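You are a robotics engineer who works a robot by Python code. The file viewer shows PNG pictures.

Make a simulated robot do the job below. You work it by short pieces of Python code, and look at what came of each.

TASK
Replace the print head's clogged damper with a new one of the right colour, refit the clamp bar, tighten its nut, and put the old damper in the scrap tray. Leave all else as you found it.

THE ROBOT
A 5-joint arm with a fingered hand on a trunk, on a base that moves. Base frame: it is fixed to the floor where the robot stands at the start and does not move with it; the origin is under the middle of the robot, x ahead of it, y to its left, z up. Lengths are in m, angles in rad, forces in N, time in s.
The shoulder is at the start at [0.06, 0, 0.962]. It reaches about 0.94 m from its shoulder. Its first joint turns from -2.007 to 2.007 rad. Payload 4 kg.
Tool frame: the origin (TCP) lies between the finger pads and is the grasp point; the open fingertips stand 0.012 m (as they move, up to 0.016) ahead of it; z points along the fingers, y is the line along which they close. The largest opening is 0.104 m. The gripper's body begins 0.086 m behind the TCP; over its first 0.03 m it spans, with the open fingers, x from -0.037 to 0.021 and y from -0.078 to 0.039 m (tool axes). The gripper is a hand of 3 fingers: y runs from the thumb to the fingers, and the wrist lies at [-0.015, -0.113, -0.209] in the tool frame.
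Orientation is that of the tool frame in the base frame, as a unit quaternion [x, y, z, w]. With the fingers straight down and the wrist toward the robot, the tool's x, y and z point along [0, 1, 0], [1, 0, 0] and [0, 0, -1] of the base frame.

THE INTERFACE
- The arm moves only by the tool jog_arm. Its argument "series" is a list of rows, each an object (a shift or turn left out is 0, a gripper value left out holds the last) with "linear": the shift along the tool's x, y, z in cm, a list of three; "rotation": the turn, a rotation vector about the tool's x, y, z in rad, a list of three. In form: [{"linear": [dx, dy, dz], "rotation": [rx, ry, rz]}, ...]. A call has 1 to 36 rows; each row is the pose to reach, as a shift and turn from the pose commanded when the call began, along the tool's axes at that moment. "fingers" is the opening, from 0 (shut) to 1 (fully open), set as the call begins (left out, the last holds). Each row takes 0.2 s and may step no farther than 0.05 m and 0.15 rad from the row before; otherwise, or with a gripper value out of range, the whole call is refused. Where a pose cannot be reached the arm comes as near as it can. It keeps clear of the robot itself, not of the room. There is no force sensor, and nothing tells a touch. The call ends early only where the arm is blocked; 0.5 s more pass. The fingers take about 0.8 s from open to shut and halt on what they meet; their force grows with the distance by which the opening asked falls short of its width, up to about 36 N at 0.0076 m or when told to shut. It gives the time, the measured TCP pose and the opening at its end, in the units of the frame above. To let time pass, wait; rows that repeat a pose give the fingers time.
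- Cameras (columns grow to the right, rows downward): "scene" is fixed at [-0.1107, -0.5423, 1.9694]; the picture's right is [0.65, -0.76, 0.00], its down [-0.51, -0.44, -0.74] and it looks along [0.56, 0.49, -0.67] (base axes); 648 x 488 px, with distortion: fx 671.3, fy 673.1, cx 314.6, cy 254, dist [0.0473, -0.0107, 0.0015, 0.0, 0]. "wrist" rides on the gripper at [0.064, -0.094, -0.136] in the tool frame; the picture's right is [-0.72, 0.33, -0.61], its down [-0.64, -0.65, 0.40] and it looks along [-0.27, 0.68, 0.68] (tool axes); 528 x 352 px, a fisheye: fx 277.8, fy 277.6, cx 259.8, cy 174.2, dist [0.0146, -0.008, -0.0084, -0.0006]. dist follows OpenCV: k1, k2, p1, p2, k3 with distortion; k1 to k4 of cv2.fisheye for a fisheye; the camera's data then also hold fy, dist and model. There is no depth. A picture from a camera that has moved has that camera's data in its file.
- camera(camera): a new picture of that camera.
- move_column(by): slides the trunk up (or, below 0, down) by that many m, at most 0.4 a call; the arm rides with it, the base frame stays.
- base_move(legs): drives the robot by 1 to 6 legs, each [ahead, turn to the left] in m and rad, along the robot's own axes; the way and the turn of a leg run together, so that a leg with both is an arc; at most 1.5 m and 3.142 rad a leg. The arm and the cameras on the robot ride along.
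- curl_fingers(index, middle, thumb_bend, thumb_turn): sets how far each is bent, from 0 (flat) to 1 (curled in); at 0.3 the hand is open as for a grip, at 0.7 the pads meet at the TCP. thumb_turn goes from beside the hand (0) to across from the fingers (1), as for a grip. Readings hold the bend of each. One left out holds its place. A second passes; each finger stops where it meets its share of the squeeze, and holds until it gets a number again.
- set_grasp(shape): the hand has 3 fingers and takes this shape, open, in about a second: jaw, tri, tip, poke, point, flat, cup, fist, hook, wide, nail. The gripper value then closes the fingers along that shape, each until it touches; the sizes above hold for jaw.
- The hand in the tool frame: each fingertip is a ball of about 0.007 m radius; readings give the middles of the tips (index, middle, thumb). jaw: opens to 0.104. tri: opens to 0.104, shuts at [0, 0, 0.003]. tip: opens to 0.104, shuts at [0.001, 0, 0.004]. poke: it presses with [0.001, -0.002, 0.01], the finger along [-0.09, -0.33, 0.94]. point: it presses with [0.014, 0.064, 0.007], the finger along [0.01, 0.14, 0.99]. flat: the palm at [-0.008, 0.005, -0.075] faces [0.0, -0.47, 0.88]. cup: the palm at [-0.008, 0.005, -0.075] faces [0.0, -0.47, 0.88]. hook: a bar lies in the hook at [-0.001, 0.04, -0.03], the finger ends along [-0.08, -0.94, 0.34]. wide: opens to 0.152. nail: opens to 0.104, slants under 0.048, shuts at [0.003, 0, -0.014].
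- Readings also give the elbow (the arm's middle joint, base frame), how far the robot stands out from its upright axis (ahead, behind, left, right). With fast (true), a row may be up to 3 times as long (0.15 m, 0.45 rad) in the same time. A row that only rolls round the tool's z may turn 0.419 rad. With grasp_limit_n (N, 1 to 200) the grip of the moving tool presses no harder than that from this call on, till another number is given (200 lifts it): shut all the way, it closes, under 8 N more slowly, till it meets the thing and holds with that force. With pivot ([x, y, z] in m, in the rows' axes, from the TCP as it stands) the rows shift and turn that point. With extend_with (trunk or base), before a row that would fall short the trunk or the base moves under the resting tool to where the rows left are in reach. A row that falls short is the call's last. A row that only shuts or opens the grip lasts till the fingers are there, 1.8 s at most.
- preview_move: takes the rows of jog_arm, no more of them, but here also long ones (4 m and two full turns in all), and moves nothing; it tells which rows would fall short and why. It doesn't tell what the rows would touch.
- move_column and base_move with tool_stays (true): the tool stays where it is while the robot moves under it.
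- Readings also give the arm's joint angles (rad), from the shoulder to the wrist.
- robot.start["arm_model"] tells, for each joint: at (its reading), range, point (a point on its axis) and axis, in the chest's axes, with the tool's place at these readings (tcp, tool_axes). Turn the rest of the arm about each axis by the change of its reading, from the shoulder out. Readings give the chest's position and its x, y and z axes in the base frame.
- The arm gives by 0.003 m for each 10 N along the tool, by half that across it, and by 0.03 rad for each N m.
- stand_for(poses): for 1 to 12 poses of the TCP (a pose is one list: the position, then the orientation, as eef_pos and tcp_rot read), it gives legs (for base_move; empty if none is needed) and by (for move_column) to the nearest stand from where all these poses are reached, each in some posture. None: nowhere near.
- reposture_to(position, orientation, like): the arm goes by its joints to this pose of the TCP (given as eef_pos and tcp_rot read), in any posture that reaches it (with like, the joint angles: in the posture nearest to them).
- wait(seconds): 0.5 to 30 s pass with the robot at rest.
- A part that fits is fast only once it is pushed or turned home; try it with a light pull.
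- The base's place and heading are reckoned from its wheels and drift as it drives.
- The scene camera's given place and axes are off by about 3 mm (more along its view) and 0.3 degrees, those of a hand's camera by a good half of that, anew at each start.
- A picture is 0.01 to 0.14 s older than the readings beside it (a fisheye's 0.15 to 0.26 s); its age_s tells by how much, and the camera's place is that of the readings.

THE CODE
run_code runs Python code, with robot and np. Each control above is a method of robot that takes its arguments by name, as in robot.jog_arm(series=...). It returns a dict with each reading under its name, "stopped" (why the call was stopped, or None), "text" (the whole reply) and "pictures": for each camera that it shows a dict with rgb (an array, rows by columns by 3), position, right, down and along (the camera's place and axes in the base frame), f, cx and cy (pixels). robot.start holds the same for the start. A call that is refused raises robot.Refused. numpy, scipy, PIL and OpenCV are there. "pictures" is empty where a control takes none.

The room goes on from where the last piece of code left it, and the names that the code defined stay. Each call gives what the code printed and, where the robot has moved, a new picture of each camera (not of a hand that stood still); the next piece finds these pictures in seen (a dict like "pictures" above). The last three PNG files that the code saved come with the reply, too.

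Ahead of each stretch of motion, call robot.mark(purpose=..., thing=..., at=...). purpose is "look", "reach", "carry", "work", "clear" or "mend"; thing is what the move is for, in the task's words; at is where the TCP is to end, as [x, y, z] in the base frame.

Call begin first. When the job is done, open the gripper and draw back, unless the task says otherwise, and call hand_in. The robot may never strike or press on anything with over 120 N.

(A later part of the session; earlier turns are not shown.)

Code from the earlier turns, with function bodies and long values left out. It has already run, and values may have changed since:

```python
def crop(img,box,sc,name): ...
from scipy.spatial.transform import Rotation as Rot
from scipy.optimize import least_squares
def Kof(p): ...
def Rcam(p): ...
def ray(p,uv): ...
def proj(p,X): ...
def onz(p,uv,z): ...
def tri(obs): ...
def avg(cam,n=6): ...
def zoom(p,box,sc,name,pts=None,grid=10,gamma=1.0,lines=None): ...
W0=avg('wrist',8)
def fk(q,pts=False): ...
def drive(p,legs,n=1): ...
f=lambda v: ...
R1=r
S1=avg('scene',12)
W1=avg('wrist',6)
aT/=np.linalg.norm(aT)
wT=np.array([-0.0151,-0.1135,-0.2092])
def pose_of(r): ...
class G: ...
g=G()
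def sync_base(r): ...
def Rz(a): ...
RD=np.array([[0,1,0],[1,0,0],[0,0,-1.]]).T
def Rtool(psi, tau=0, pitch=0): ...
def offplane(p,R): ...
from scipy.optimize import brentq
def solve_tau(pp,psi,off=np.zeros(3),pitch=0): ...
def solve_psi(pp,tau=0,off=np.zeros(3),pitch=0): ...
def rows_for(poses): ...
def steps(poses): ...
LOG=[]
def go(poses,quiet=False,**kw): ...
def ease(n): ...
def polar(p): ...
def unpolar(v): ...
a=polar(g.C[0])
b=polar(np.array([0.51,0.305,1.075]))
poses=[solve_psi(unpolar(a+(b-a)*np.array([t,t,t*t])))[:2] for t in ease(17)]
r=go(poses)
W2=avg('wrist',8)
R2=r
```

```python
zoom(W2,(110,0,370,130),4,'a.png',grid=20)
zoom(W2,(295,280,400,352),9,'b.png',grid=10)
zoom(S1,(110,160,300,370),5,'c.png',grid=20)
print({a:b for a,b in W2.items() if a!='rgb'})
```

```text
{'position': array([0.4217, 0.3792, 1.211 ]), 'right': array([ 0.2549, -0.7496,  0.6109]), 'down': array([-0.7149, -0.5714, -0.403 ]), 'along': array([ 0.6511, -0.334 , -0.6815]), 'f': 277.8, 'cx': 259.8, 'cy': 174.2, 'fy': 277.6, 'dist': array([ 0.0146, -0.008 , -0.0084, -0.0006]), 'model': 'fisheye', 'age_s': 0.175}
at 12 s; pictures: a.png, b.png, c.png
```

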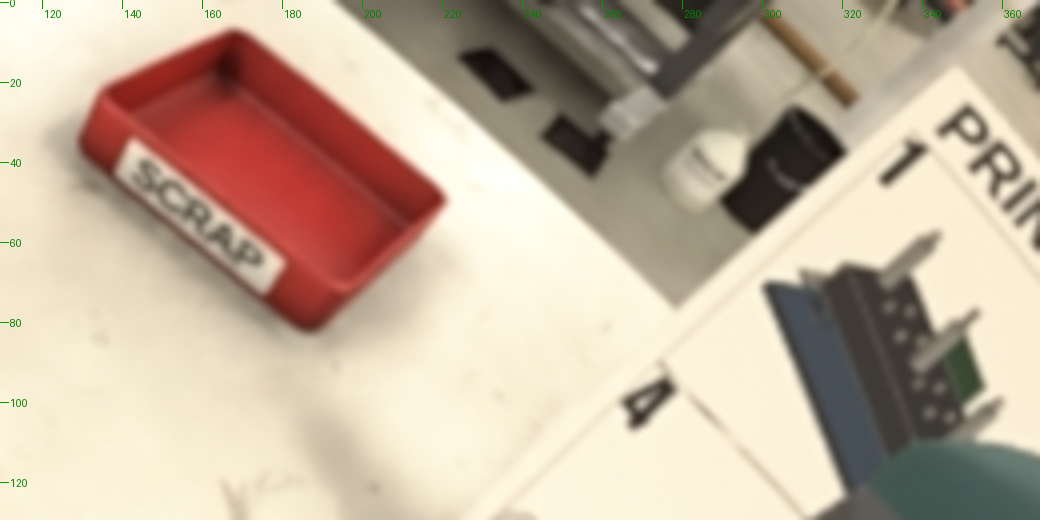

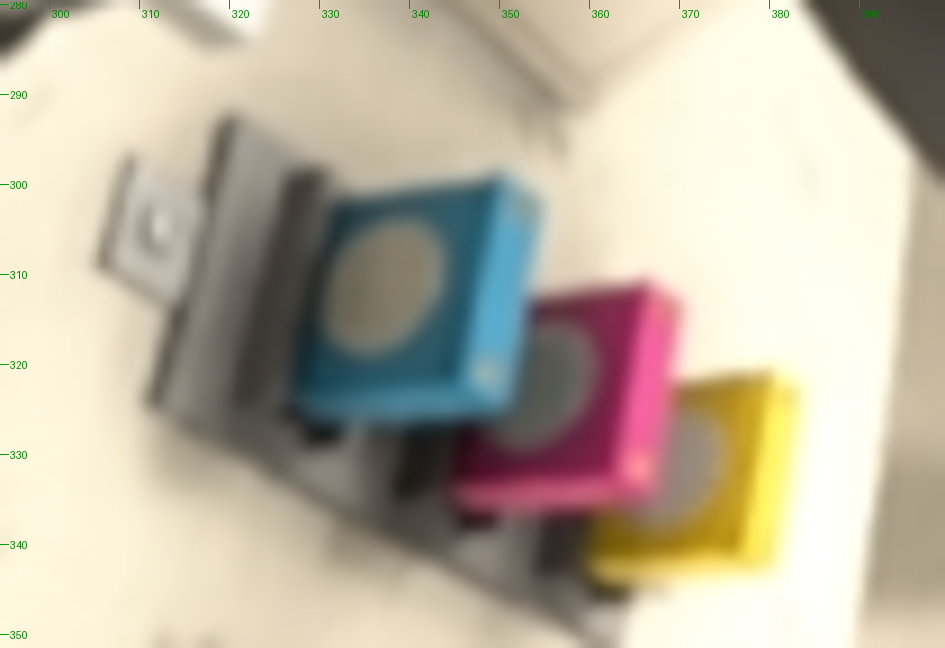

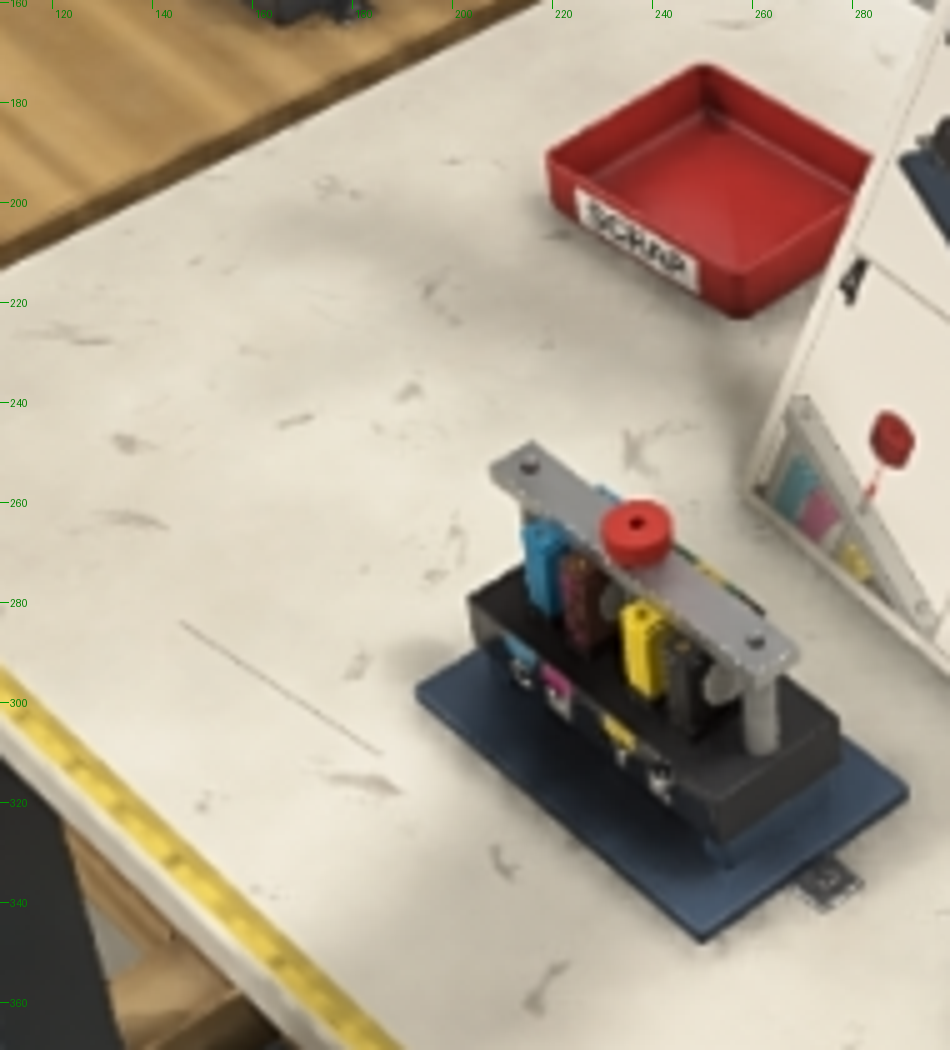

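```python
HE_p=np.array([0.064,-0.094,-0.136])
PAR={} # name:(value,prior mean,sigma)
def par(n,v,s): PAR[n]=[float(v),float(v),float(s)]
for k,s in (('sp',.003),('sr',.005),('hp',.0018),('hr',.003)):
    for i in range(3): par(k+str(i),0,s)
VIEWS={}; STANDS={}
def add_stand(k,cp,sp=.02,sa=.02):
    STANDS[k]=np.array([cp[0],cp[1],0]); par('st%dx'%k,0,sp);par('st%dy'%k,0,sp);par('st%da'%k,0,sa)
def add_view(n,p,stand=None,r=None):
    VIEWS[n]=dict(p=p,stand=stand,R=None if r is None else pose_of(r)[1])
    if stand is not None:
        for i in range(3): par(n+'p%d'%i,0,.0007);par(n+'r%d'%i,0,.0015)
def v3(P,k): return np.array([P[k+'0'],P[k+'1'],P[k+'2']])
def o2w(P,k,X): return (np.array(X)-STANDS[k])@Rz(P['st%da'%k]).T+STANDS[k]+[P['st%dx'%k],P['st%dy'%k],0]
def w2o(P,k,X): return (np.array(X)-STANDS[k]-[P['st%dx'%k],P['st%dy'%k],0])@Rz(P['st%da'%k])+STANDS[k]
def setR(c,pos,R): c['position']=pos;c['right'],c['down'],c['along']=R.T; return c
def camw(P,n):
    V=VIEWS[n];p=V['p'];c=dict(p);R=Rcam(p)
    if V['stand'] is None: return setR(c,p['position']+v3(P,'sp'),Rot.from_rotvec(v3(P,'sr')).as_matrix()@R)
    pos=p['position']+R@v3(P,'hp')+v3(P,n+'p'); R=Rot.from_rotvec(v3(P,n+'r')).as_matrix()@R@Rot.from_rotvec(v3(P,'hr')).as_matrix()
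    k=V['stand']; return setR(c,o2w(P,k,pos),Rz(P['st%da'%k])@R)
def camo(p):  # wrist picture with hand-eye fix, odometry frame
    P=cur();R=Rcam(p); return setR(dict(p),p['position']+R@v3(P,'hp'),R@Rot.from_rotvec(v3(P,'hr')).as_matrix())
def cur(): return {k:v[0] for k,v in PAR.items()}
FEAT={}
def free(n,X,ontable=False):
    par(n+'_x',X[0],1);par(n+'_y',X[1],1)
    if ontable: FEAT[n]=lambda P:np.array([P[n+'_x'],P[n+'_y'],P['zt']])
    else: par(n+'_z',X[2],1); FEAT[n]=lambda P:np.array([P[n+'_x'],P[n+'_y'],P[n+'_z']])
def Hw(P,x,y,z): return np.array([P['Hx'],P['Hy'],P['zt']])+Rz(P['Ha'])@[x,y,z]
def Kw(P,x,y,z): return np.array([P['Kx'],P['Ky'],P['zt']])+Rz(P['Ka'])@[x,y,z]
for n,v,s in [('zt',.885,1),('Hx',.577,1),('Hy',.275,1),('Ha',-.084,1),('Kx',.556,1),('Ky',-.037,1),('Ka',-.084,1),
  ('plx0',-.075,.1),('plx1',.07,.1),('ply',.1,.1),('plz',.004,.002),('bkx0',-.03,.1),('bkx1',.03,.1),('bky',.09,.1),('bkz',.04,.1),
  ('hy',.075,.1),('barz',.09,.1),('barx',.011,.01),('bary',.088,.1),('nutz',.103,.1),('dy1',.02,.05),('dy2',.045,.05),('bx',.0175,.01),('dz',.085,.1),('taby',.115,.1),
  ('ks',.055,.05),('kz',.048,.05),('ktab',.1,.1),('tabx',0,.02)]: par(n,v,s)
FEAT.update(
 plFL=lambda P:Hw(P,P['plx0'],P['ply'],P['plz']),plFR=lambda P:Hw(P,P['plx0'],-P['ply'],P['plz']),plBL=lambda P:Hw(P,P['plx1'],P['ply'],P['plz']),plBR=lambda P:Hw(P,P['plx1'],-P['ply'],P['plz']),
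 bkFL=lambda P:Hw(P,P['bkx0'],P['bky'],P['bkz']),bkFR=lambda P:Hw(P,P['bkx0'],-P['bky'],P['bkz']),bkBL=lambda P:Hw(P,P['bkx1'],P['bky'],P['bkz']),bkBR=lambda P:Hw(P,P['bkx1'],-P['bky'],P['bkz']),
 hL=lambda P:Hw(P,0,P['hy'],P['barz']),hR=lambda P:Hw(P,0,-P['hy'],P['barz']),nut=lambda P:Hw(P,0,0,P['nutz']),
 barFL=lambda P:Hw(P,-P['barx'],P['bary'],P['barz']),barBL=lambda P:Hw(P,P['barx'],P['bary'],P['barz']),barFR=lambda P:Hw(P,-P['barx'],-P['bary'],P['barz']),barBR=lambda P:Hw(P,P['barx'],-P['bary'],P['barz']),
 tabL=lambda P:Hw(P,P['tabx'],P['taby'],.003),tabR=lambda P:Hw(P,P['tabx'],-P['taby'],.003),ktL=lambda P:Kw(P,0,P['ktab'],.003),ktR=lambda P:Kw(P,0,-P['ktab'],.003))
for c,fy in (('C',lambda P:P['dy2']),('M',lambda P:P['dy1']),('Y',lambda P:-P['dy1']),('K',lambda P:-P['dy2'])):
    for e,sx in (('f',-1),('b',1)): FEAT['d'+c+e]=lambda P,fy=fy,sx=sx:Hw(P,sx*P['bx'],fy(P),P['dz'])
for c,sy in (('C',1),('M',0),('Y',-1)):
    par('k'+c+'x',0,.0015);par('k'+c+'y',0,.0007)
    for e,sx in (('f',-1),('b',1)): FEAT['k'+c+e]=lambda P,sy=sy,sx=sx,c=c:Kw(P,sx*P['bx']+P['k'+c+'x'],sy*P['ks']+P['k'+c+'y'],P['kz'])
add_stand(0,[0,0],.002,.002); add_stand(1,R2['chest position'])
add_view('S',S1); add_view('W0',W0,0); add_view('W2',W2,1)
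OBS={'S':dict(plFL=(192.5,297.5),plFR=(249.7,347),plBR=(291.3,317.5),bkFL=(203,279),bkFR=(252.3,319),bkBR=(277.3,303.8),hL=(215.4,252.9),hR=(260.6,287.8),nut=(236.8,264.1),
  barBL=(215.8,247.8),barFL=(207.3,252.7),dCf=(217.3,266),dMf=(225.7,272),dYf=(237.8,282.3),dKf=(246,288.4),tabR=(275,335.5),ktL=(308.4,352),ktR=(378.3,408.3),
  kCf=(316.2,351.4),kCb=(328.6,341.9),kMf=(336.2,367.8),kMb=(348.5,357.9),kYf=(357.1,384.3),kYb=(369.3,374.2),
  tape=(449.3,328.7),signc=(443.3,319.5),spot=(509.5,348.5),spot2=(437.8,390.5),spot3=(407.5,434.3),sgBL=(257.7,259),sgTL=(303.8,143.3),scr1=(145.5,284),scr2=(186,310.6),stain=(196,274.5),lab1=(225,196.7),lab2=(249.2,218.3),tcor=(556,319.5),sgred=(287.8,247.3)),
 'W0':dict(tape=(31.8,130),ktR=(13,290),signc=(22,120.5),spot=(97,126.5),spot2=(52,221),spot3=(57,299.8),tcor=(124.3,77.3)),
 'W2':dict(plFL=(134.5,246.5),plFR=(257.5,325),plBL=(183,178.5),tabL=(151.8,204),hL=(219.6,190.7),barBL=(213.5,174.5),barFL=(202.5,190.5),dCf=(228.3,223.8),dMf=(247.7,238.8),bkFL=(161.5,232.5),bkBL=(199.5,183.5),ktL=(311.8,304.5),
  kCf=(348.3,321),kCb=(352,302.5),kMf=(365.3,331.3),kMb=(368,314),sgBL=(206,148),sgTL=(348.5,15.5),scr2=(129.5,275.5),scr1=(34,212.5),stain=(121,183.5),lab1=(142.3,33.5),lab2=(175.5,73),sgred=(272,149.8))}
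for n in ('tape','signc','spot','spot2','spot3','scr1','scr2','stain','tcor'): free(n,onz(S1,OBS['S'][n],.885),True)
for n,z in (('sgBL',.89),('sgTL',1.15),('lab1',.91),('lab2',.89),('sgred',.94)): free(n,onz(S1,OBS['S'][n],z))
def solve(show=True):
    names=list(PAR); x0=np.array([PAR[n][0] for n in names]); mu=np.array([PAR[n][1] for n in names]); sg=np.array([PAR[n][2] for n in names])
    def res(x,det=False):
        P=dict(zip(names,x)); out=[];D={}
        for v,ob in OBS.items():
            c=camw(P,v); e=proj(c,np.array([FEAT[f](P) for f in ob]))-np.array(list(ob.values())); D[v]=dict(zip(ob,e))
            e=e/(0.4 if VIEWS[v]['stand'] is None else 0.6); m=np.linalg.norm(e,axis=1)[:,None]; out.append((e/(1+(m/2)**2)**.25).ravel())
        return D if det else np.r_[np.concatenate(out),(x-mu)/sg]
    s=least_squares(res,x0,x_scale=np.minimum(sg,.003),max_nfev=30)
    for n,v in zip(names,s.x): PAR[n][0]=v
    g.cov=np.linalg.inv(s.jac.T@s.jac); g.names=names; g.sd=dict(zip(names,np.sqrt(np.diag(g.cov))))
    if show:
        for v,d in res(s.x,True).items(): print(v,'rms %.2f'%np.sqrt(np.mean(np.square(list(d.values())))),{f:np.round(e,1).tolist() for f,e in d.items() if np.linalg.norm(e)>1.0})
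def showp(ns): print('  '.join('%s=%.4f(%.4f)'%(n,PAR[n][0],g.sd[n]) for n in ns))
def local(f,k):
    P=cur(); X=w2o(P,k,f(P)); J=[]
    for n in g.names:
        Q=dict(P);Q[n]+=1e-5; J.append((w2o(Q,k,f(Q))-X)/1e-5)
    J=np.array(J).T; return X,np.sqrt(np.diag(J@g.cov@J.T))
solve(); showp([n for n in PAR if '_' not in n and n[0]!='W'])
print('nut',local(FEAT['nut'],1),'M',local(FEAT['dMf'],1))
```

```text
S rms 0.23 {}
W0 rms 0.31 {}
W2 rms 1.33 {'bkFL': [7.9, -4.4]}
sp0=0.0002(0.0027)  sp1=-0.0011(0.0027)  sp2=-0.0005(0.0028)  sr0=-0.0041(0.0024)  sr1=-0.0017(0.0023)  sr2=-0.0009(0.0031)  hp0=-0.0002(0.0018)  hp1=-0.0001(0.0017)  hp2=-0.0004(0.0017)  hr0=-0.0019(0.0026)  hr1=-0.0001(0.0025)  hr2=-0.0008(0.0024)  zt=0.8814(0.0029)  Hx=0.5597(0.0036)  Hy=0.2442(0.0042)  Ha=-0.0826(0.0047)  Kx=0.5562(0.0031)  Ky=-0.0450(0.0033)  Ka=-0.0854(0.0067)  plx0=-0.0585(0.0008)  plx1=0.0598(0.0010)  ply=0.0987(0.0006)  plz=0.0059(0.0009)  bkx0=-0.0349(0.0009)  bkx1=0.0344(0.0011)  bky=0.0837(0.0007)  bkz=0.0584(0.0012)  hy=0.0735(0.0006)  barz=0.1195(0.0010)  barx=0.0115(0.0004)  bary=0.0871(0.0006)  nutz=0.1364(0.0014)  dy1=0.0208(0.0006)  dy2=0.0467(0.0006)  bx=0.0171(0.0003)  dz=0.1107(0.0010)  taby=0.1110(0.0009)  ks=0.0552(0.0007)  kz=0.0548(0.0009)  ktab=0.0968(0.0007)  tabx=0.0010(0.0009)  kCx=-0.0004(0.0007)  kCy=0.0002(0.0006)  kMx=-0.0006(0.0007)  kMy=0.0000(0.0005)  kYx=-0.0005(0.0008)  kYy=0.0002(0.0006)  st0x=-0.0000(0.0019)  st0y=0.0005(0.0019)  st0a=-0.0002(0.0019)  st1x=-0.0049(0.0031)  st1y=-0.0052(0.0053)  st1a=0.0193(0.0046)
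nut (array([0.5638, 0.238 , 1.0178]), array([0.0022, 0.002 , 0.0028])) M (array([0.5489, 0.2604, 0.9921]), array([0.0022, 0.0021, 0.0027]))
at 12 s; pictures: none, as the robot has not moved
```

```python
del OBS['W2']['bkFL']; solve(False)
def head_in(k):
    P=cur(); return w2o(P,k,Hw(P,0,0,0)),P['Ha']-P['st%da'%k]
Hc,Ha=head_in(1); shH=Rz(-Ha)@(g.sh-Hc); print(Hc,Ha,shH)
back=PAR['dy1'][0]-0.0151-shH[1]; print(back)
def ride(r0,r1):
    # carry the commanded pose along with the base
    c0=np.array(r0['chest position']);c1=np.array(r1['chest position']); h0=g.head; sync_base(r1); d=Rz(g.head-h0)
    g.C=(c1+d@(g.C[0]-c0),d@g.C[1])
robot.mark(purpose='reach',thing='nut of the clamp bar',at=[0.564,0.238,1.012])
r=robot.base_move(legs=[[float(back),0]]); ride(R2,r); g.r=r; print(r['text']); print(g.C[0]-pose_of(r)[0])
W3=avg('wrist',8); R3=r
print(Rz(-Ha)@(g.sh-Hc))
nut=local(FEAT['nut'],1)[0]
OFF=np.array([0,0,0.007])
def psi0(pp): return solve_psi(pp,0,OFF)[2]
p_now=g.C[0]+g.C[1]@OFF; p_to=np.array([nut[0],nut[1],1.045])
B=np.radians(45)
poses=[]
for t in ease(11):
    pp=p_now+(p_to-p_now)*np.array([t,t,t*t]); tau=t*solve_tau(p_to,psi0(p_to)-B,OFF)[2]
    poses.append(solve_psi(pp,tau,OFF)[:2])
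print(steps(poses),tau); print(robot.preview_move(series=rows_for(poses))['text'])
zoom(W3,(100,100,340,330),4.5,'a.png',grid=20)
```

```text
[0.564  0.2378 0.8814] -0.10174845382979814 [-0.5905  0.0451  0.0809]
-0.03943287535056747
time_s: 13.3
eef_pos: [0.5048, 0.2675, 1.0732]
tcp_rot: [0.741, 0.671, 0.001, -0.002]
opening: 0.0978
shape: tip
bend: [0.31, 0.93, 0.3, 0.97]
fingertips: [[0.0, 0.0593, 0.0023], [-0.0093, -0.0037, -0.0464], [-0.0003, -0.06, 0.0022]]
joint angles: [1.566, 0.061, 0.0, 1.656, 0.0, 0.782, 0.003]
elbow: [0.0391, 0.2969, 1.2987]
trunk travel left (down, up): [-0.475, 0.515]
robot x, y, heading: [-0.0214, 0.2451, 1.469]
stands out: [0.286, 0.286, 0.326, 0.594]
chest position: [-0.0287, 0.2428, 0.9615]
chest axes: [[0.1006, 0.9949, -0.0007], [-0.9949, 0.1006, 0.0], [0.0001, 0.0007, 1.0]]
[ 0.0015 -0.0016  0.001 ]
[-0.5902  0.0047  0.0801]
(np.float64(0.007534944013800696), 0.13371448454150053) 0.7601697714111848
every row is in reach
fingertips at the last pose, as now bent (base frame): [[0.595, 0.191, 1.048], [0.525, 0.216, 1.077], [0.523, 0.285, 1.048]]
at 15 s; pictures: scene, wrist, a.png
```

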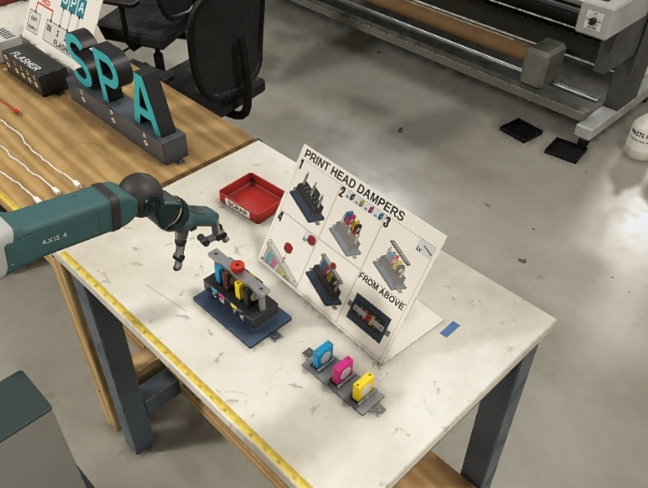

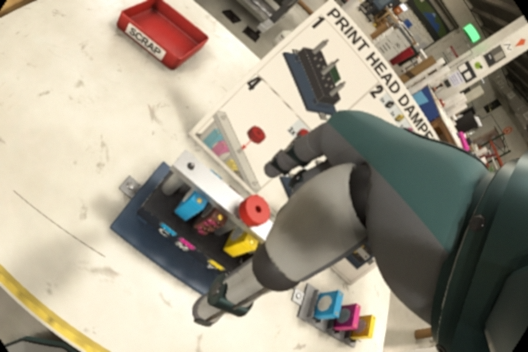

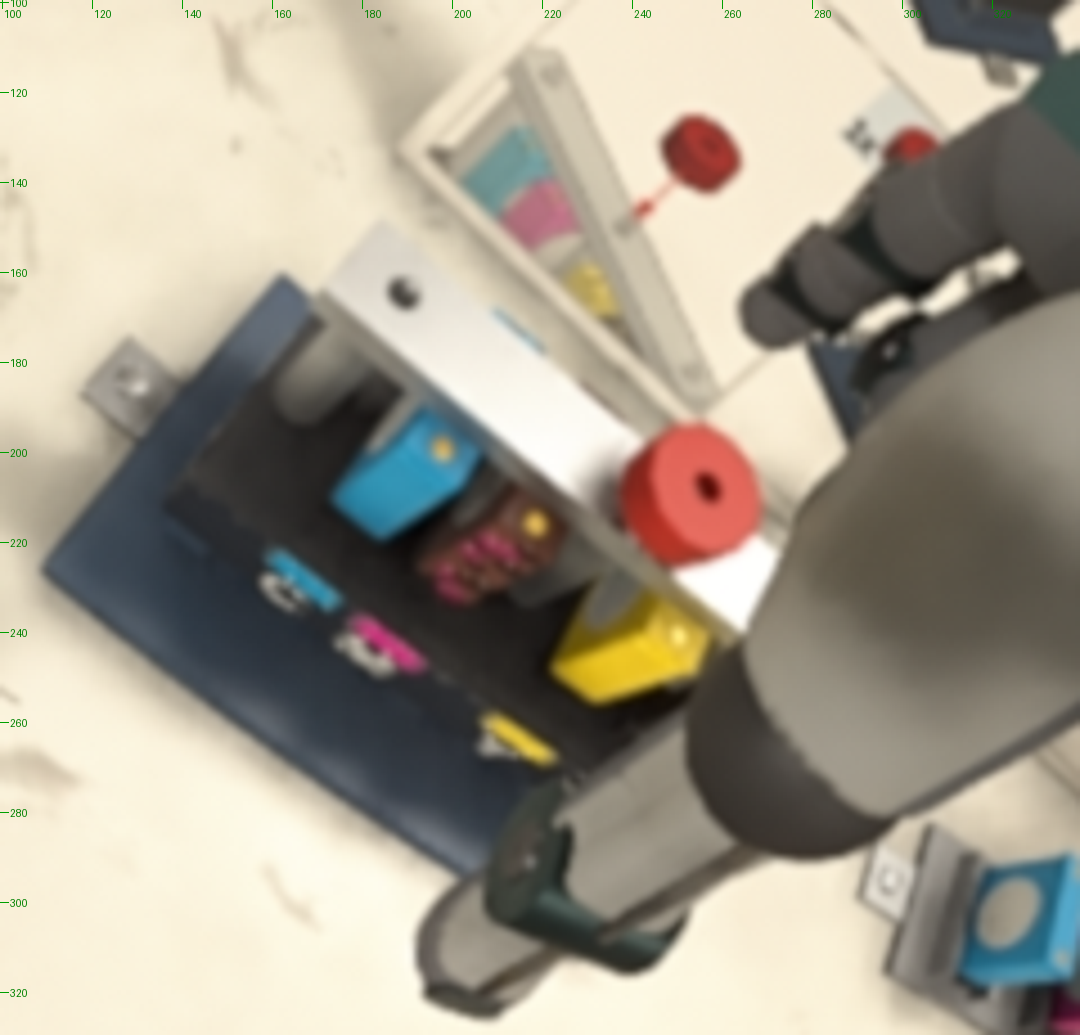

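```python
r=go(poses,fingers=0.62); R4=r
W4=avg('wrist',8)
add_stand(2,R3['chest position']); 
for k in 'xya': PAR['st2'+k][0]=PAR['st1'+k][0]
add_view('W3',W3,2); add_view('W4',W4,2,R4)
OBS['W3']=dict(plFL=(108.5,226),plBL=(162.3,160),tabL=(128.5,185),hL=(189.3,164.5),barBL=(184.5,147.8),barFL=(170.8,163.5),dCf=(198,199.3),dMf=(218.3,215.8),dYf=(250.3,240.8),nut=(256.8,207.6),ktL=(297.2,295),kCf=(336,312.5),sgBL=(188,132.5),sgred=(255.3,133.5),bkFL=(135.5,211))
solve()
P=cur(); names=[f for f in FEAT]; uv=proj(camw(P,'W4'),np.array([FEAT[f](P) for f in names]))
print({f:np.round(u,1).tolist() for f,u in zip(names,uv) if 0<u[0]<528 and 0<u[1]<352})
zoom(W4,(130,90,370,330),4.5,'a.png',grid=20,pts=uv)
```

```text
t 19.2 pos [0.5585 0.2374 1.0498] err mm [-1.7076  2.4721 -0.273 ] rot err [0.0037 0.0051 0.0006] open 0.0644 q [1.646, 0.052, 0.0, 1.925, 0.0, 0.215, 1.011] tips [[-0.0007, 0.0391, 0.0038], [-0.0093, -0.0037, -0.0464], [0.0003, -0.0394, 0.0027]]
S rms 0.24 {'bkBR': [0.1, -1.1]}
W0 rms 0.31 {}
W2 rms 0.28 {}
W3 rms 1.44 {'bkFL': [5.6, -5.4]}
{'plFR': [361.1, 306.2], 'plBL': [164.6, 299.7], 'plBR': [305.4, 235.4], 'bkFR': [348.7, 278.6], 'bkBL': [168.2, 296.6], 'bkBR': [310.5, 231.2], 'hL': [167.6, 299.0], 'hR': [329.4, 223.3], 'nut': [252.4, 250.4], 'barFL': [156.1, 318.4], 'barBL': [148.0, 292.5], 'barFR': [349.5, 225.8], 'barBR': [333.4, 208.2], 'tabL': [171.8, 347.8], 'tabR': [339.3, 265.4], 'ktL': [374.9, 226.9], 'ktR': [445.9, 177.7], 'dCf': [210.3, 308.6], 'dCb': [194.8, 273.5], 'dMf': [240.7, 294.8], 'dMb': [223.0, 261.3], 'dYf': [287.6, 271.6], 'dYb': [267.1, 241.1], 'dKf': [314.2, 257.3], 'dKb': [292.4, 228.9], 'kCf': [414.0, 198.3], 'kCb': [396.5, 182.7], 'kMf': [435.9, 183.0], 'kMb': [419.2, 169.2], 'kYf': [453.2, 169.9], 'kYb': [437.5, 157.5], 'tape':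 [342.5, 112.8], 'signc': [330.2, 113.1], 'spot': [364.8, 93.8], 'spot2': [414.5, 136.4], 'spot3': [462.9, 165.6], 'tcor': [335.8, 72.7], 'sgBL': [151.5, 255.0], 'sgTL': [82.9, 37.6], 'lab1': [21.9, 251.6], 'lab2': [70.7, 240.2], 'sgred': [183.5, 188.7]}
at 19 s; pictures: scene, wrist, a.png
```

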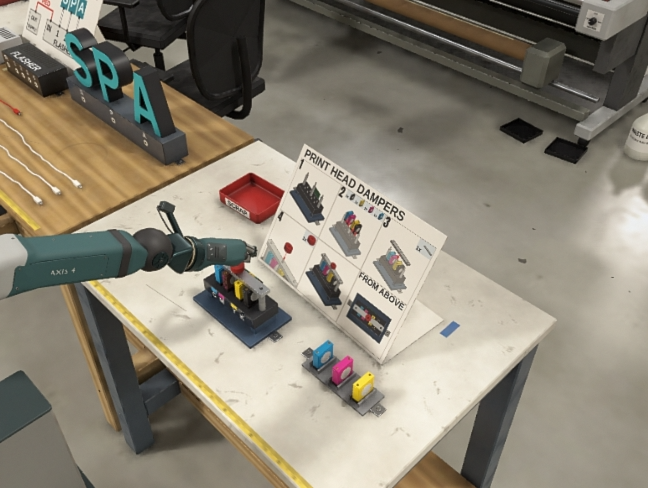

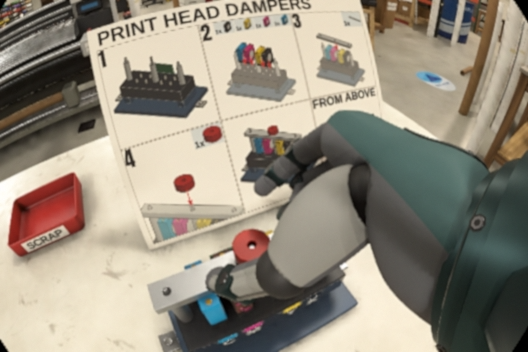

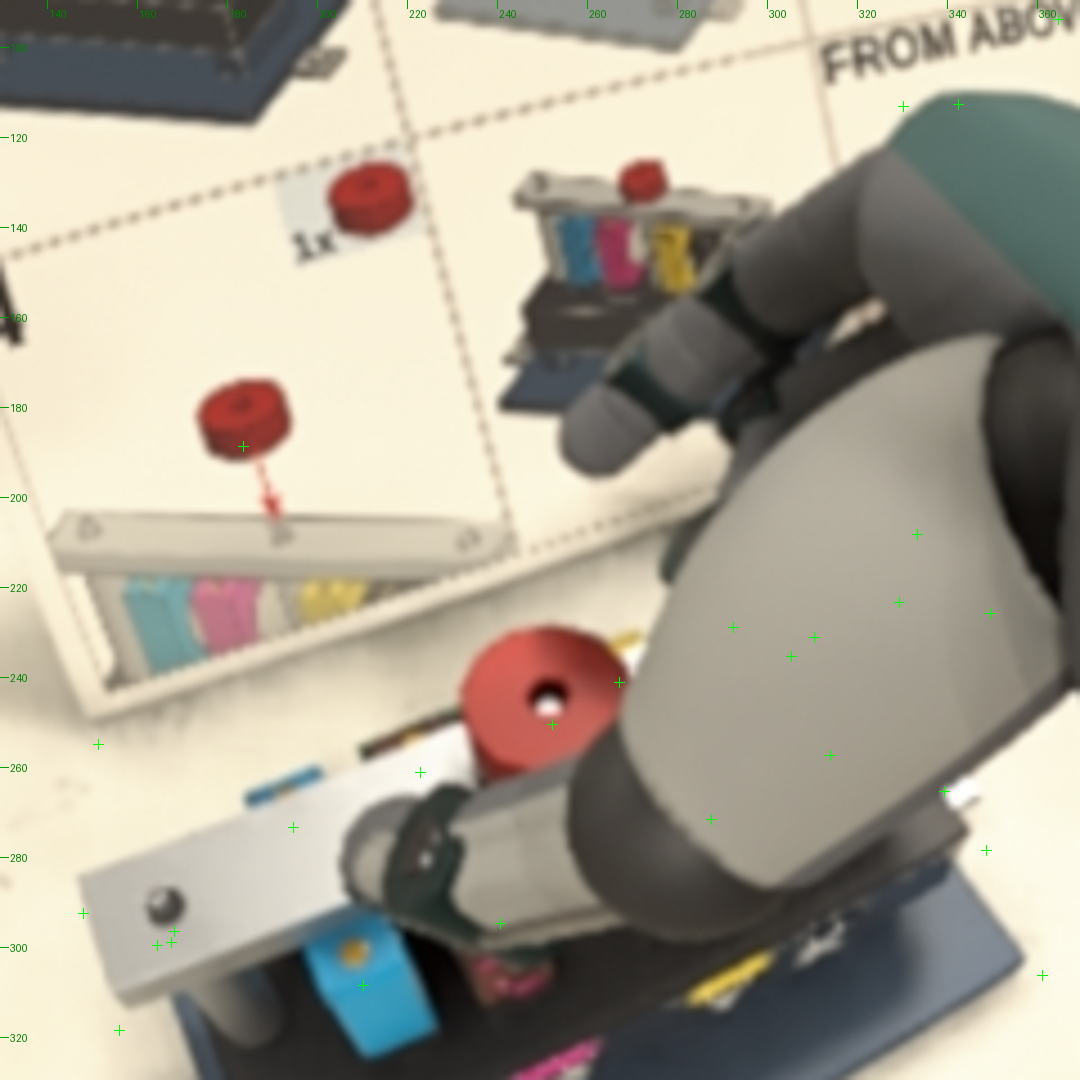

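```python
del OBS['W3']['bkFL']
OBS['W4']=dict(hL=(166.3,290.7),barBL=(146.8,284.2),barFL=(155.5,309.5),dCf=(208.2,301),nut=(251.2,244.2),plFR=(357.3,302),sgBL=(149,249),sgred=(183.7,182.7),bkFR=(344.3,273.3),lab1=(22.5,242.5),lab2=(68.5,233.8))
zoom(W4,(0,160,130,290),7,'a.png',grid=10)
zoom(W4,(70,0,390,130),3.3,'b.png',grid=20)
del OBS['W4']['lab1'],OBS['W4']['lab2']
solve(); showp([n for n in PAR if '_' not in n])
print('nut',local(FEAT['nut'],2),head_in(2))
```

```text
S rms 0.25 {'bkBR': [-0.0, -1.2]}
W0 rms 0.30 {}
W2 rms 0.33 {'plFR': [-1.2, 0.4]}
W3 rms 0.30 {}
W4 rms 0.65 {'barFL': [-0.9, 0.7], 'nut': [-0.8, -1.0], 'plFR': [1.2, -0.3], 'sgBL': [1.2, 0.6]}
sp0=-0.0006(0.0026)  sp1=-0.0020(0.0026)  sp2=-0.0002(0.0027)  sr0=-0.0046(0.0023)  sr1=-0.0020(0.0021)  sr2=-0.0028(0.0030)  hp0=0.0025(0.0010)  hp1=0.0006(0.0011)  hp2=-0.0004(0.0017)  hr0=-0.0029(0.0023)  hr1=0.0038(0.0021)  hr2=-0.0021(0.0023)  zt=0.8831(0.0022)  Hx=0.5599(0.0033)  Hy=0.2408(0.0036)  Ha=-0.0841(0.0044)  Kx=0.5555(0.0028)  Ky=-0.0487(0.0029)  Ka=-0.0877(0.0065)  plx0=-0.0586(0.0007)  plx1=0.0604(0.0009)  ply=0.0984(0.0006)  plz=0.0051(0.0009)  bkx0=-0.0338(0.0007)  bkx1=0.0349(0.0010)  bky=0.0827(0.0006)  bkz=0.0573(0.0011)  hy=0.0733(0.0005)  barz=0.1189(0.0009)  barx=0.0117(0.0003)  bary=0.0868(0.0005)  nutz=0.1353(0.0011)  dy1=0.0208(0.0004)  dy2=0.0465(0.0004)  bx=0.0171(0.0003)  dz=0.1099(0.0009)  taby=0.1110(0.0007)  ks=0.0550(0.0007)  kz=0.0555(0.0008)  ktab=0.0966(0.0007)  tabx=0.0004(0.0008)  kCx=-0.0006(0.0007)  kCy=0.0002(0.0006)  kMx=-0.0010(0.0007)  kMy=-0.0000(0.0005)  kYx=-0.0007(0.0008)  kYy=0.0002(0.0006)  st0x=0.0004(0.0019)  st0y=0.0010(0.0019)  st0a=0.0001(0.0019)  st1x=-0.0053(0.0030)  st1y=-0.0039(0.0049)  st1a=0.0170(0.0044)  W0p0=0.0000(0.0007)  W0r0=0.0004(0.0015)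  W0p1=0.0001(0.0007)  W0r1=-0.0001(0.0015)  W0p2=0.0001(0.0007)  W0r2=-0.0003(0.0015)  W2p0=-0.0000(0.0007)  W2r0=0.0002(0.0013)  W2p1=-0.0000(0.0007)  W2r1=0.0001(0.0014)  W2p2=-0.0004(0.0006)  W2r2=0.0001(0.0015)  st2x=-0.0050(0.0029)  st2y=-0.0052(0.0046)  st2a=0.0203(0.0045)  W3p0=0.0008(0.0006)  W3r0=0.0000(0.0013)  W3p1=-0.0004(0.0007)  W3r1=-0.0011(0.0014)  W3p2=0.0000(0.0006)  W3r2=-0.0005(0.0014)  W4p0=-0.0008(0.0006)  W4r0=-0.0008(0.0014)  W4p1=0.0004(0.0007)  W4r1=0.0017(0.0014)  W4p2=0.0003(0.0006)  W4r2=0.0008(0.0014)
nut (array([0.5649, 0.2339, 1.0184]), array([0.0017, 0.0011, 0.0019])) (array([0.5649, 0.2339, 0.8831]), np.float64(-0.1044842546030307))
at 19 s; pictures: a.png, b.png
```

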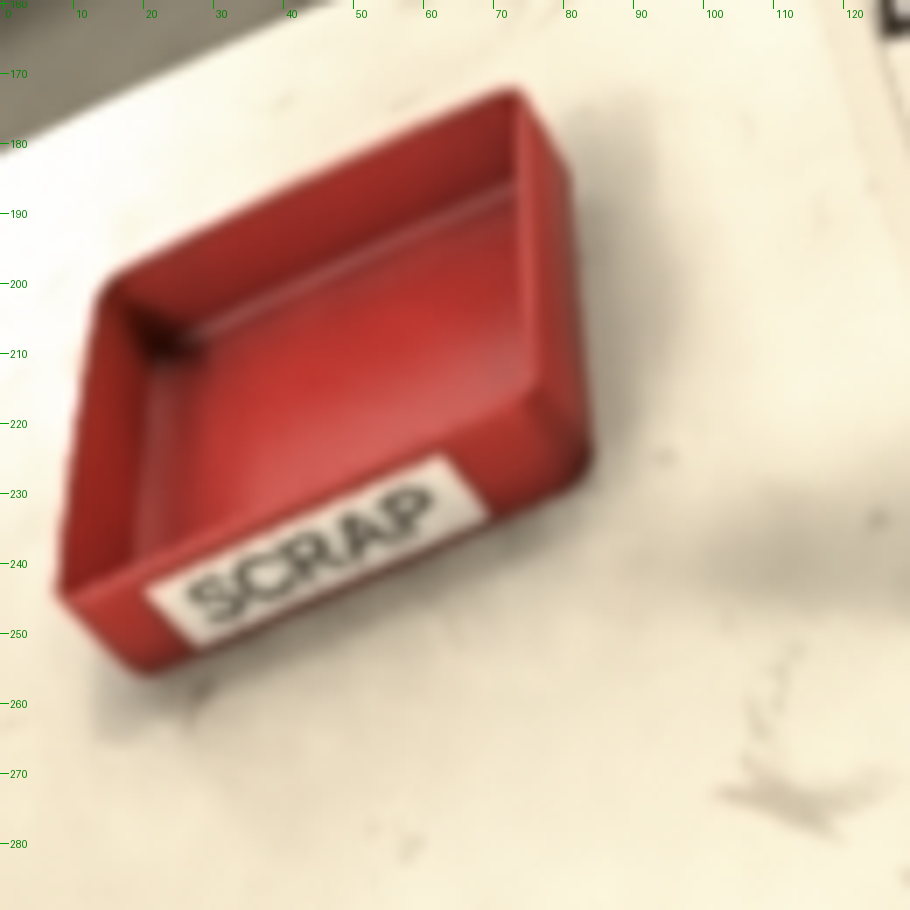

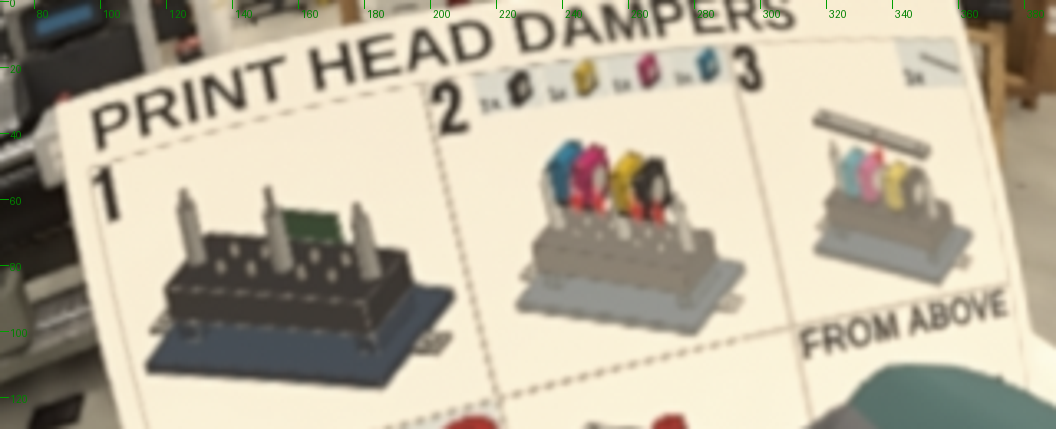

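```python
OBS['W4'].update(lab1=(19.8,244),lab2=(69.5,233.3),sgTL=(86.5,30))
def tipfeat(view,r,i):
    p,R=pose_of(r); X=p+R@np.array(r['fingertips'][i]); k=VIEWS[view]['stand']; c0=VIEWS[view]['p']['position']
    return lambda P:o2w(P,k,c0+v3(P,view+'p')+Rot.from_rotvec(v3(P,view+'r')).as_matrix()@(X-c0))
P=cur()
for v,r_ in (('W3',R3),('W4',R4)):
    for i in (0,2): print(v,i,proj(camw(P,v),tipfeat(v,r_,i)(P)))
def circ(c,R,n=40,Rm=np.eye(3)): a=np.linspace(0,2*np.pi,n); return np.array(c)+np.c_[R*np.cos(a),R*np.sin(a),0*a]@Rm.T
def ball(cam,c,R):
    d=c-cam['position'];d/=np.linalg.norm(d);u=np.cross(d,[0,0,1]);u/=np.linalg.norm(u); return proj(cam,circ(c,R,30,np.array([u,np.cross(d,u),d]).T))
solve()
P=cur()
for v,Wp,r_,box,nm in (('W3',W3,R3,(185,150,300,330),'a.png'),('W4',W4,R4,(190,165,300,310),'b.png')):
    c=camw(P,v); L=[proj(c,circ(Hw(P,0,0,z),.0145)) for z in (P['nutz'],P['barz']+.003)]+[ball(c,tipfeat(v,r_,i)(P),.007) for i in (0,2)]
    zoom(Wp,box,7,nm,lines=L)
print('nut',local(FEAT['nut'],2),head_in(2))
```

```text
W3 0 [270.7563 168.1195]
W3 2 [203.9489 310.8045]
W4 0 [264.3929 188.3345]
W4 2 [220.7425 280.6946]
S rms 0.26 {'bkBR': [-0.0, -1.3]}
W0 rms 0.31 {}
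W2 rms 0.39 {'plFR': [-1.1, 0.2], 'sgTL': [1.3, 0.4]}
W3 rms 0.35 {}
W4 rms 0.64 {'barFL': [-1.1, 0.5], 'nut': [-0.4, -1.2], 'plFR': [1.2, -0.0], 'lab1': [0.9, 0.9], 'sgTL': [-0.8, 0.9]}
nut (array([0.5637, 0.2338, 1.0191]), array([0.0017, 0.0011, 0.0019])) (array([0.5637, 0.2338, 0.8842]), np.float64(-0.10658703832411275))
at 19 s; pictures: a.png, b.png
```

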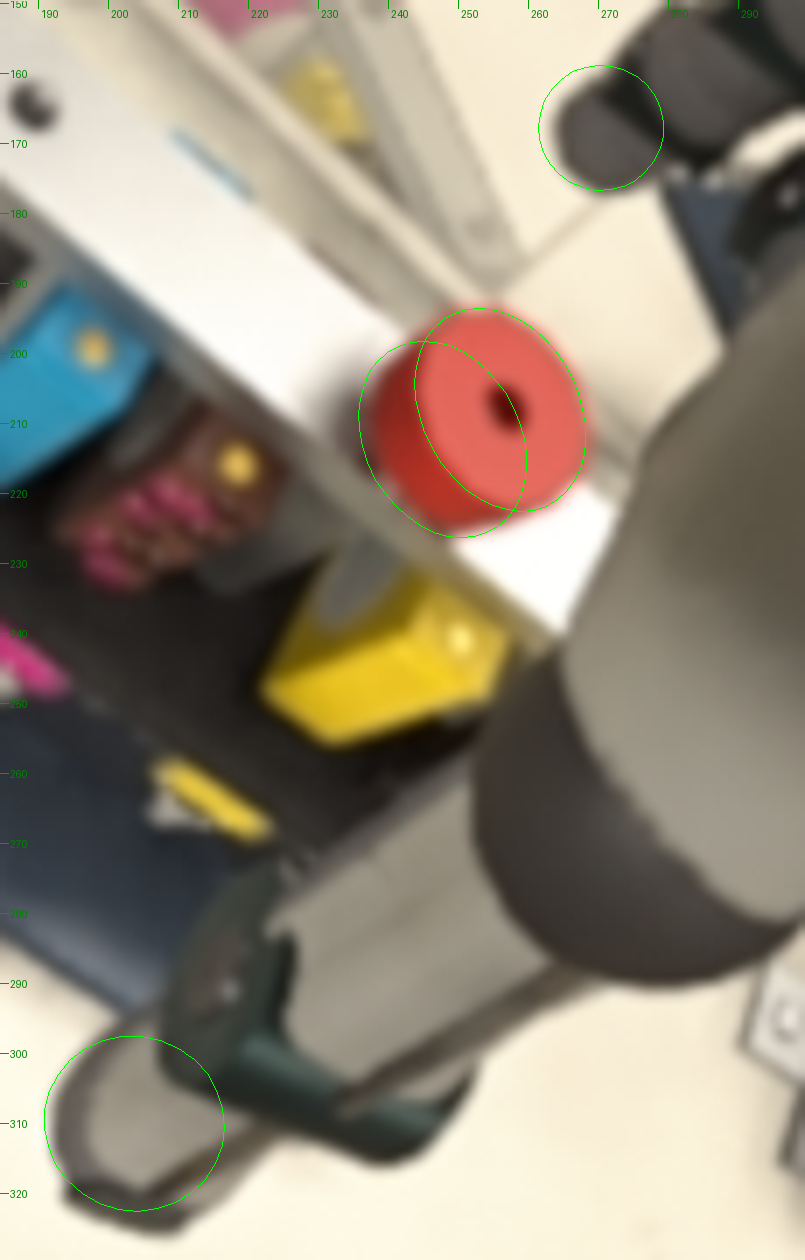

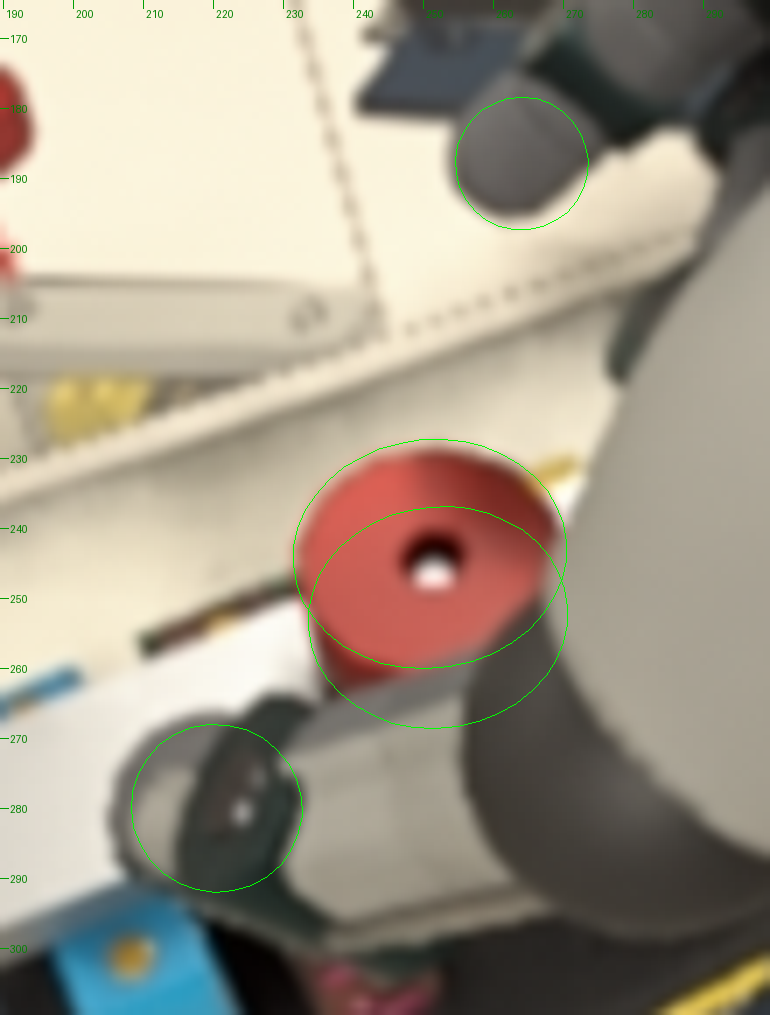

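```python
g.C=(g.C[0]+np.array([-0.0016,0.002,-0.0006]),g.C[1])
OFF=np.array([0,0,0.004])
NUT=np.array([0.5640,0.2338,1.0137])
PS0=psi0(NUT)
def nutpose(b,dz=0,c=None):
    c=NUT if c is None else c
    return solve_tau(c+[0,0,dz],PS0+b,OFF)[:2]
pp=g.C[0]+g.C[1]@OFF
poses=[solve_tau(pp+(NUT-pp)*np.array([min(1,2*t),min(1,2*t),t]),PS0-B,OFF)[:2] for t in ease(5)]
print(steps(poses))
r=go(poses,fingers=0.46); R5=r; W5=avg('wrist',8)
def overlay_nut(Wp,r,name,k=2,dz=0,box=(190,165,310,300)):
    P=cur(); c=camo(Wp); p,R=pose_of(r); n=w2o(P,k,FEAT['nut'](P))+[0,0,dz]
    L=[proj(c,circ(n-[0,0,z],.0143)) for z in (0,.011)]+[ball(c,p+R@np.array(r['fingertips'][i]),.007) for i in (0,2)]
    zoom(Wp,box,7,name,lines=L,pts=proj(c,n))
overlay_nut(W5,R5,'a.png')
for b in np.radians([-50,-45,-40,-20,0,20,40,45,50]): print(np.degrees(b),np.degrees(solve_tau(NUT,PS0+b,OFF)[2]))
```

```text
(np.float64(0.008268098060478318), 0.015790566379034806)
t 20.7 pos [0.5611 0.2309 1.0174] err mm [-0.6833 -1.2383  0.8147] rot err [ 0.0024  0.0017 -0.002 ] open 0.0461 q [1.653, 0.093, 0.0, 1.981, 0.0, 0.113, 1.016] tips [[0.0004, 0.0307, 0.0044], [-0.0093, -0.0037, -0.0464], [0.0006, -0.0314, 0.0032]]
-50.0 55.39209679759083
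-45.0 43.836399298950944
-40.0 35.65015469807916
-20.0 14.739958364264403
0.0 2.5091880402425246e-15
20.0 -14.545397622140808
40.0 -34.2638129280555
45.0 -41.5156527151965
50.0 -51.01525616629907
at 21 s; pictures: scene, wrist, a.png
```

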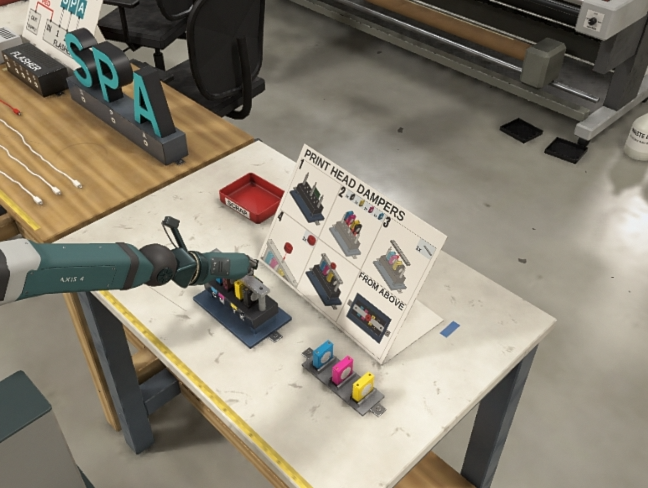

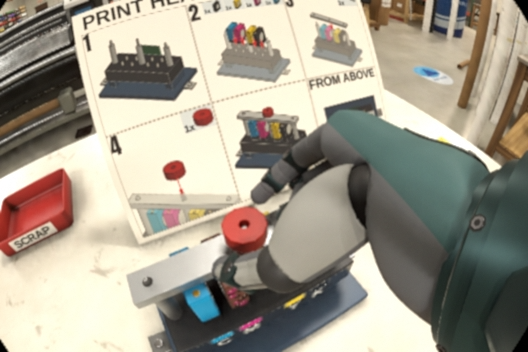

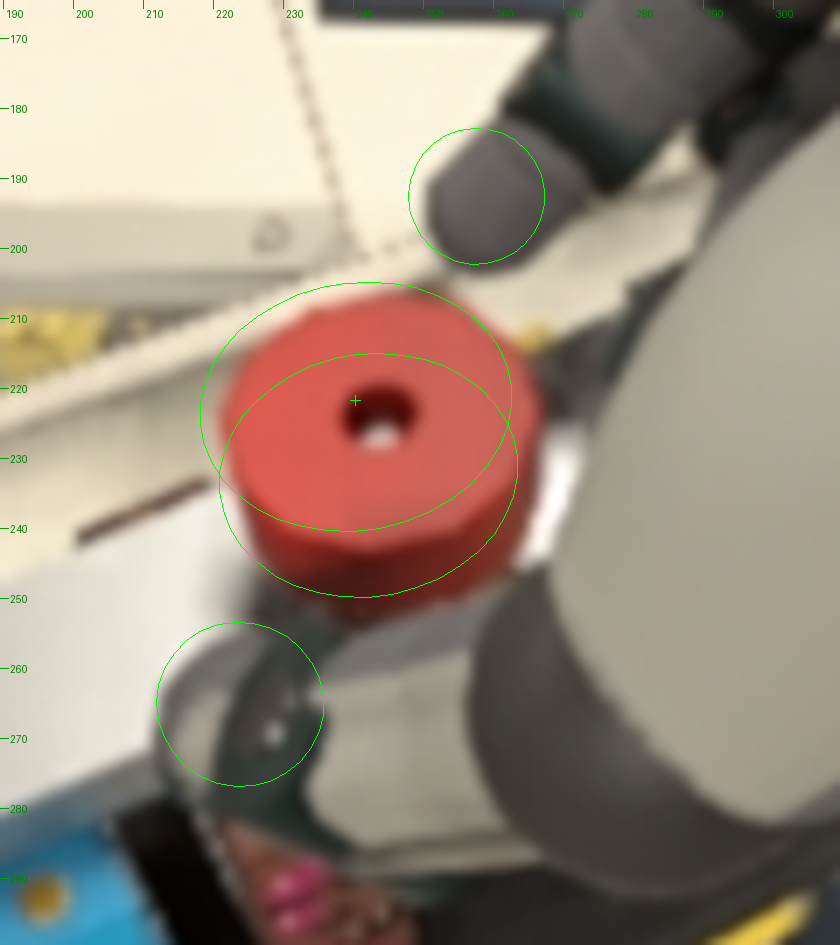

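```python
rr=robot.camera(camera='wrist'); print(rr['text'])
p,R=pose_of(rr) if 'eef_pos' in rr else pose_of(R5)
c=rr['pictures']['wrist']; print(R.T@(c['position']-p),R.T@Rcam(c))
for Wp,r_ in ((W0,robot.start),(W2,R2),(W3,R3),(W4,R4),(W5,R5),(R5['pictures']['wrist'],R5) if R5['pictures'] else (W5,R5)):
    p,R=pose_of(r_); print(R.T@(Wp['position']-p),(R.T@Rcam(Wp)).ravel())
```

```text
taken
[ 0.0645 -0.0959 -0.1354] [[-0.7212 -0.6386 -0.2683]
 [ 0.3254 -0.6543  0.6826]
 [-0.6115  0.405   0.6798]]
[ 0.0643 -0.0951 -0.134 ] [-0.7197 -0.6407 -0.2675  0.3256 -0.6517  0.685  -0.6132  0.406   0.6776]
[ 0.0648 -0.0948 -0.1374] [-0.7204 -0.6402 -0.267   0.327  -0.6529  0.6833 -0.6117  0.4049  0.6796]
[ 0.0647 -0.0945 -0.1363] [-0.7188 -0.6407 -0.2697  0.3273 -0.6542  0.6818 -0.6133  0.4018  0.68  ]
[ 0.0662 -0.0947 -0.1353] [-0.7193 -0.6409 -0.2683  0.3271 -0.6531  0.683  -0.6129  0.4035  0.6794]
[ 0.0645 -0.0959 -0.1354] [-0.7212 -0.6386 -0.2683  0.3254 -0.6543  0.6826 -0.6115  0.405   0.6798]
[ 0.0645 -0.0959 -0.1354] [-0.7212 -0.6386 -0.2683  0.3254 -0.6543  0.6826 -0.6115  0.405   0.6798]
at 21 s; pictures: none, as the robot has not moved
```

```python
prs=[(W0,robot.start),(W1,R1),(W2,R2),(W3,R3),(W4,R4),(W5,R5)]
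HE_R=Rot.from_matrix([pose_of(r_)[1].T@Rcam(Wp) for Wp,r_ in prs]).mean().as_matrix()
HE_p=np.array([0.0643,-0.0944,-0.1358])
def add_wview(n,Wp,stand,r_):
    p,R=pose_of(r_); R2_=Rcam(Wp)@HE_R.T; Rm=Rot.from_matrix([R,R2_]).mean().as_matrix(); pm=(p+Wp['position']-Rm@HE_p)/2
    VIEWS[n]=dict(p=Wp,stand=stand,tp=pm,tR=Rm,r=r_)
    for i in range(3): par(n+'p%d'%i,0,.0007);par(n+'r%d'%i,0,.0013)
def toolo(P,n): V=VIEWS[n]; return V['tp']+v3(P,n+'p'),Rot.from_rotvec(v3(P,n+'r')).as_matrix()@V['tR']
def he(P): return HE_p+v3(P,'hp'),HE_R@Rot.from_rotvec(v3(P,'hr')).as_matrix()
def cam_at(P,p,R): hp,hR=he(P); return setR(dict(W0),p+R@hp,R@hR)
def toolw(P,n): p,R=toolo(P,n);k=VIEWS[n]['stand']; return o2w(P,k,p),Rz(P['st%da'%k])@R
def camw(P,n):
    V=VIEWS[n]
    if V['stand'] is None: p=V['p']; return setR(dict(p),p['position']+v3(P,'sp'),Rot.from_rotvec(v3(P,'sr')).as_matrix()@Rcam(p))
    return cam_at(P,*toolw(P,n))
def intool(n,x):
    def f(P): p,R=toolw(P,n); return p+R@np.array(x)
    return f
for n,Wp,k,r_ in (('W0',W0,0,robot.start),('W2',W2,1,R2),('W3',W3,2,R3),('W4',W4,2,R4),('W5',W5,2,R5)): add_wview(n,Wp,k,r_)
for i in range(3): PAR['hp%d'%i][0]=0
FEAT['ti3']=intool('W3',[0,.0593,.0023]);FEAT['ti4']=intool('W4',[0,.0391,.0038]);FEAT['ti5']=intool('W5',[0,.0307,.0044])
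OBS['W3']['ti3']=(271.7,169.0); OBS['W4']['ti4']=(262.3,186.5)
OBS['W5']=dict(nut=(243.7,223.5),ti5=(259.2,194.7),dMf=(224.3,303))
del OBS['W5']['dMf']
P=cur(); names=[f for f in FEAT]; uv=proj(camw(P,'W5'),np.array([FEAT[f](P) for f in names]))
zoom(W5,(120,215,250,352),7,'a.png'); zoom(W5,(270,230,390,352),7,'b.png')
print({f:np.round(u,1).tolist() for f,u in zip(names,uv) if 0<u[0]<528 and 0<u[1]<352})
```

```text
{'plFR': [366.7, 296.1], 'plBL': [151.3, 289.9], 'plBR': [304.1, 220.6], 'bkFR': [351.8, 262.6], 'bkBL': [152.9, 283.3], 'bkBR': [308.8, 212.7], 'hL': [145.9, 281.6], 'hR': [331.1, 197.4], 'nut': [243.0, 224.5], 'barFL': [132.0, 303.6], 'barBL': [124.8, 274.4], 'barFR': [353.7, 200.0], 'barBR': [335.0, 181.9], 'tabL': [157.7, 342.9], 'tabR': [342.1, 252.1], 'ktL': [379.6, 211.2], 'ktR': [451.4, 162.4], 'dCf': [194.5, 293.4], 'dCb': [178.3, 253.9], 'dMf': [230.1, 277.5], 'dMb': [210.7, 240.1], 'dYf': [284.6, 250.9], 'dYb': [261.0, 217.8], 'dKf': [315.0, 235.0], 'dKb': [289.7, 204.5], 'kCf': [421.2, 178.7], 'kCb': [401.8, 163.0], 'kMf': [443.1, 164.0], 'kMb': [424.9, 150.2], 'kYf': [460.0, 151.7], 'kYb': [443.0, 139.3], 'tape': [341.8, 99.3], 'signc': [329.2, 99.5], 'spot': [364.2, 81.6], 'spot2': [416.9, 122.2], 'spot3': [467.9, 151.1], 'tcor': [334.1, 62.0], 'sgBL': [138.6, 242.5], 'sgTL': [72.9, 12.8], 'lab1': [6.7, 240.1], 'lab2': [56.5, 228.2], 'sgred': [173.3, 169.6], 'ti3': [182.6, 186.2], 'ti4': [254.8, 157.6], 'ti5': [260.0, 196.0]}
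at 21 s; pictures: a.png, b.png
```

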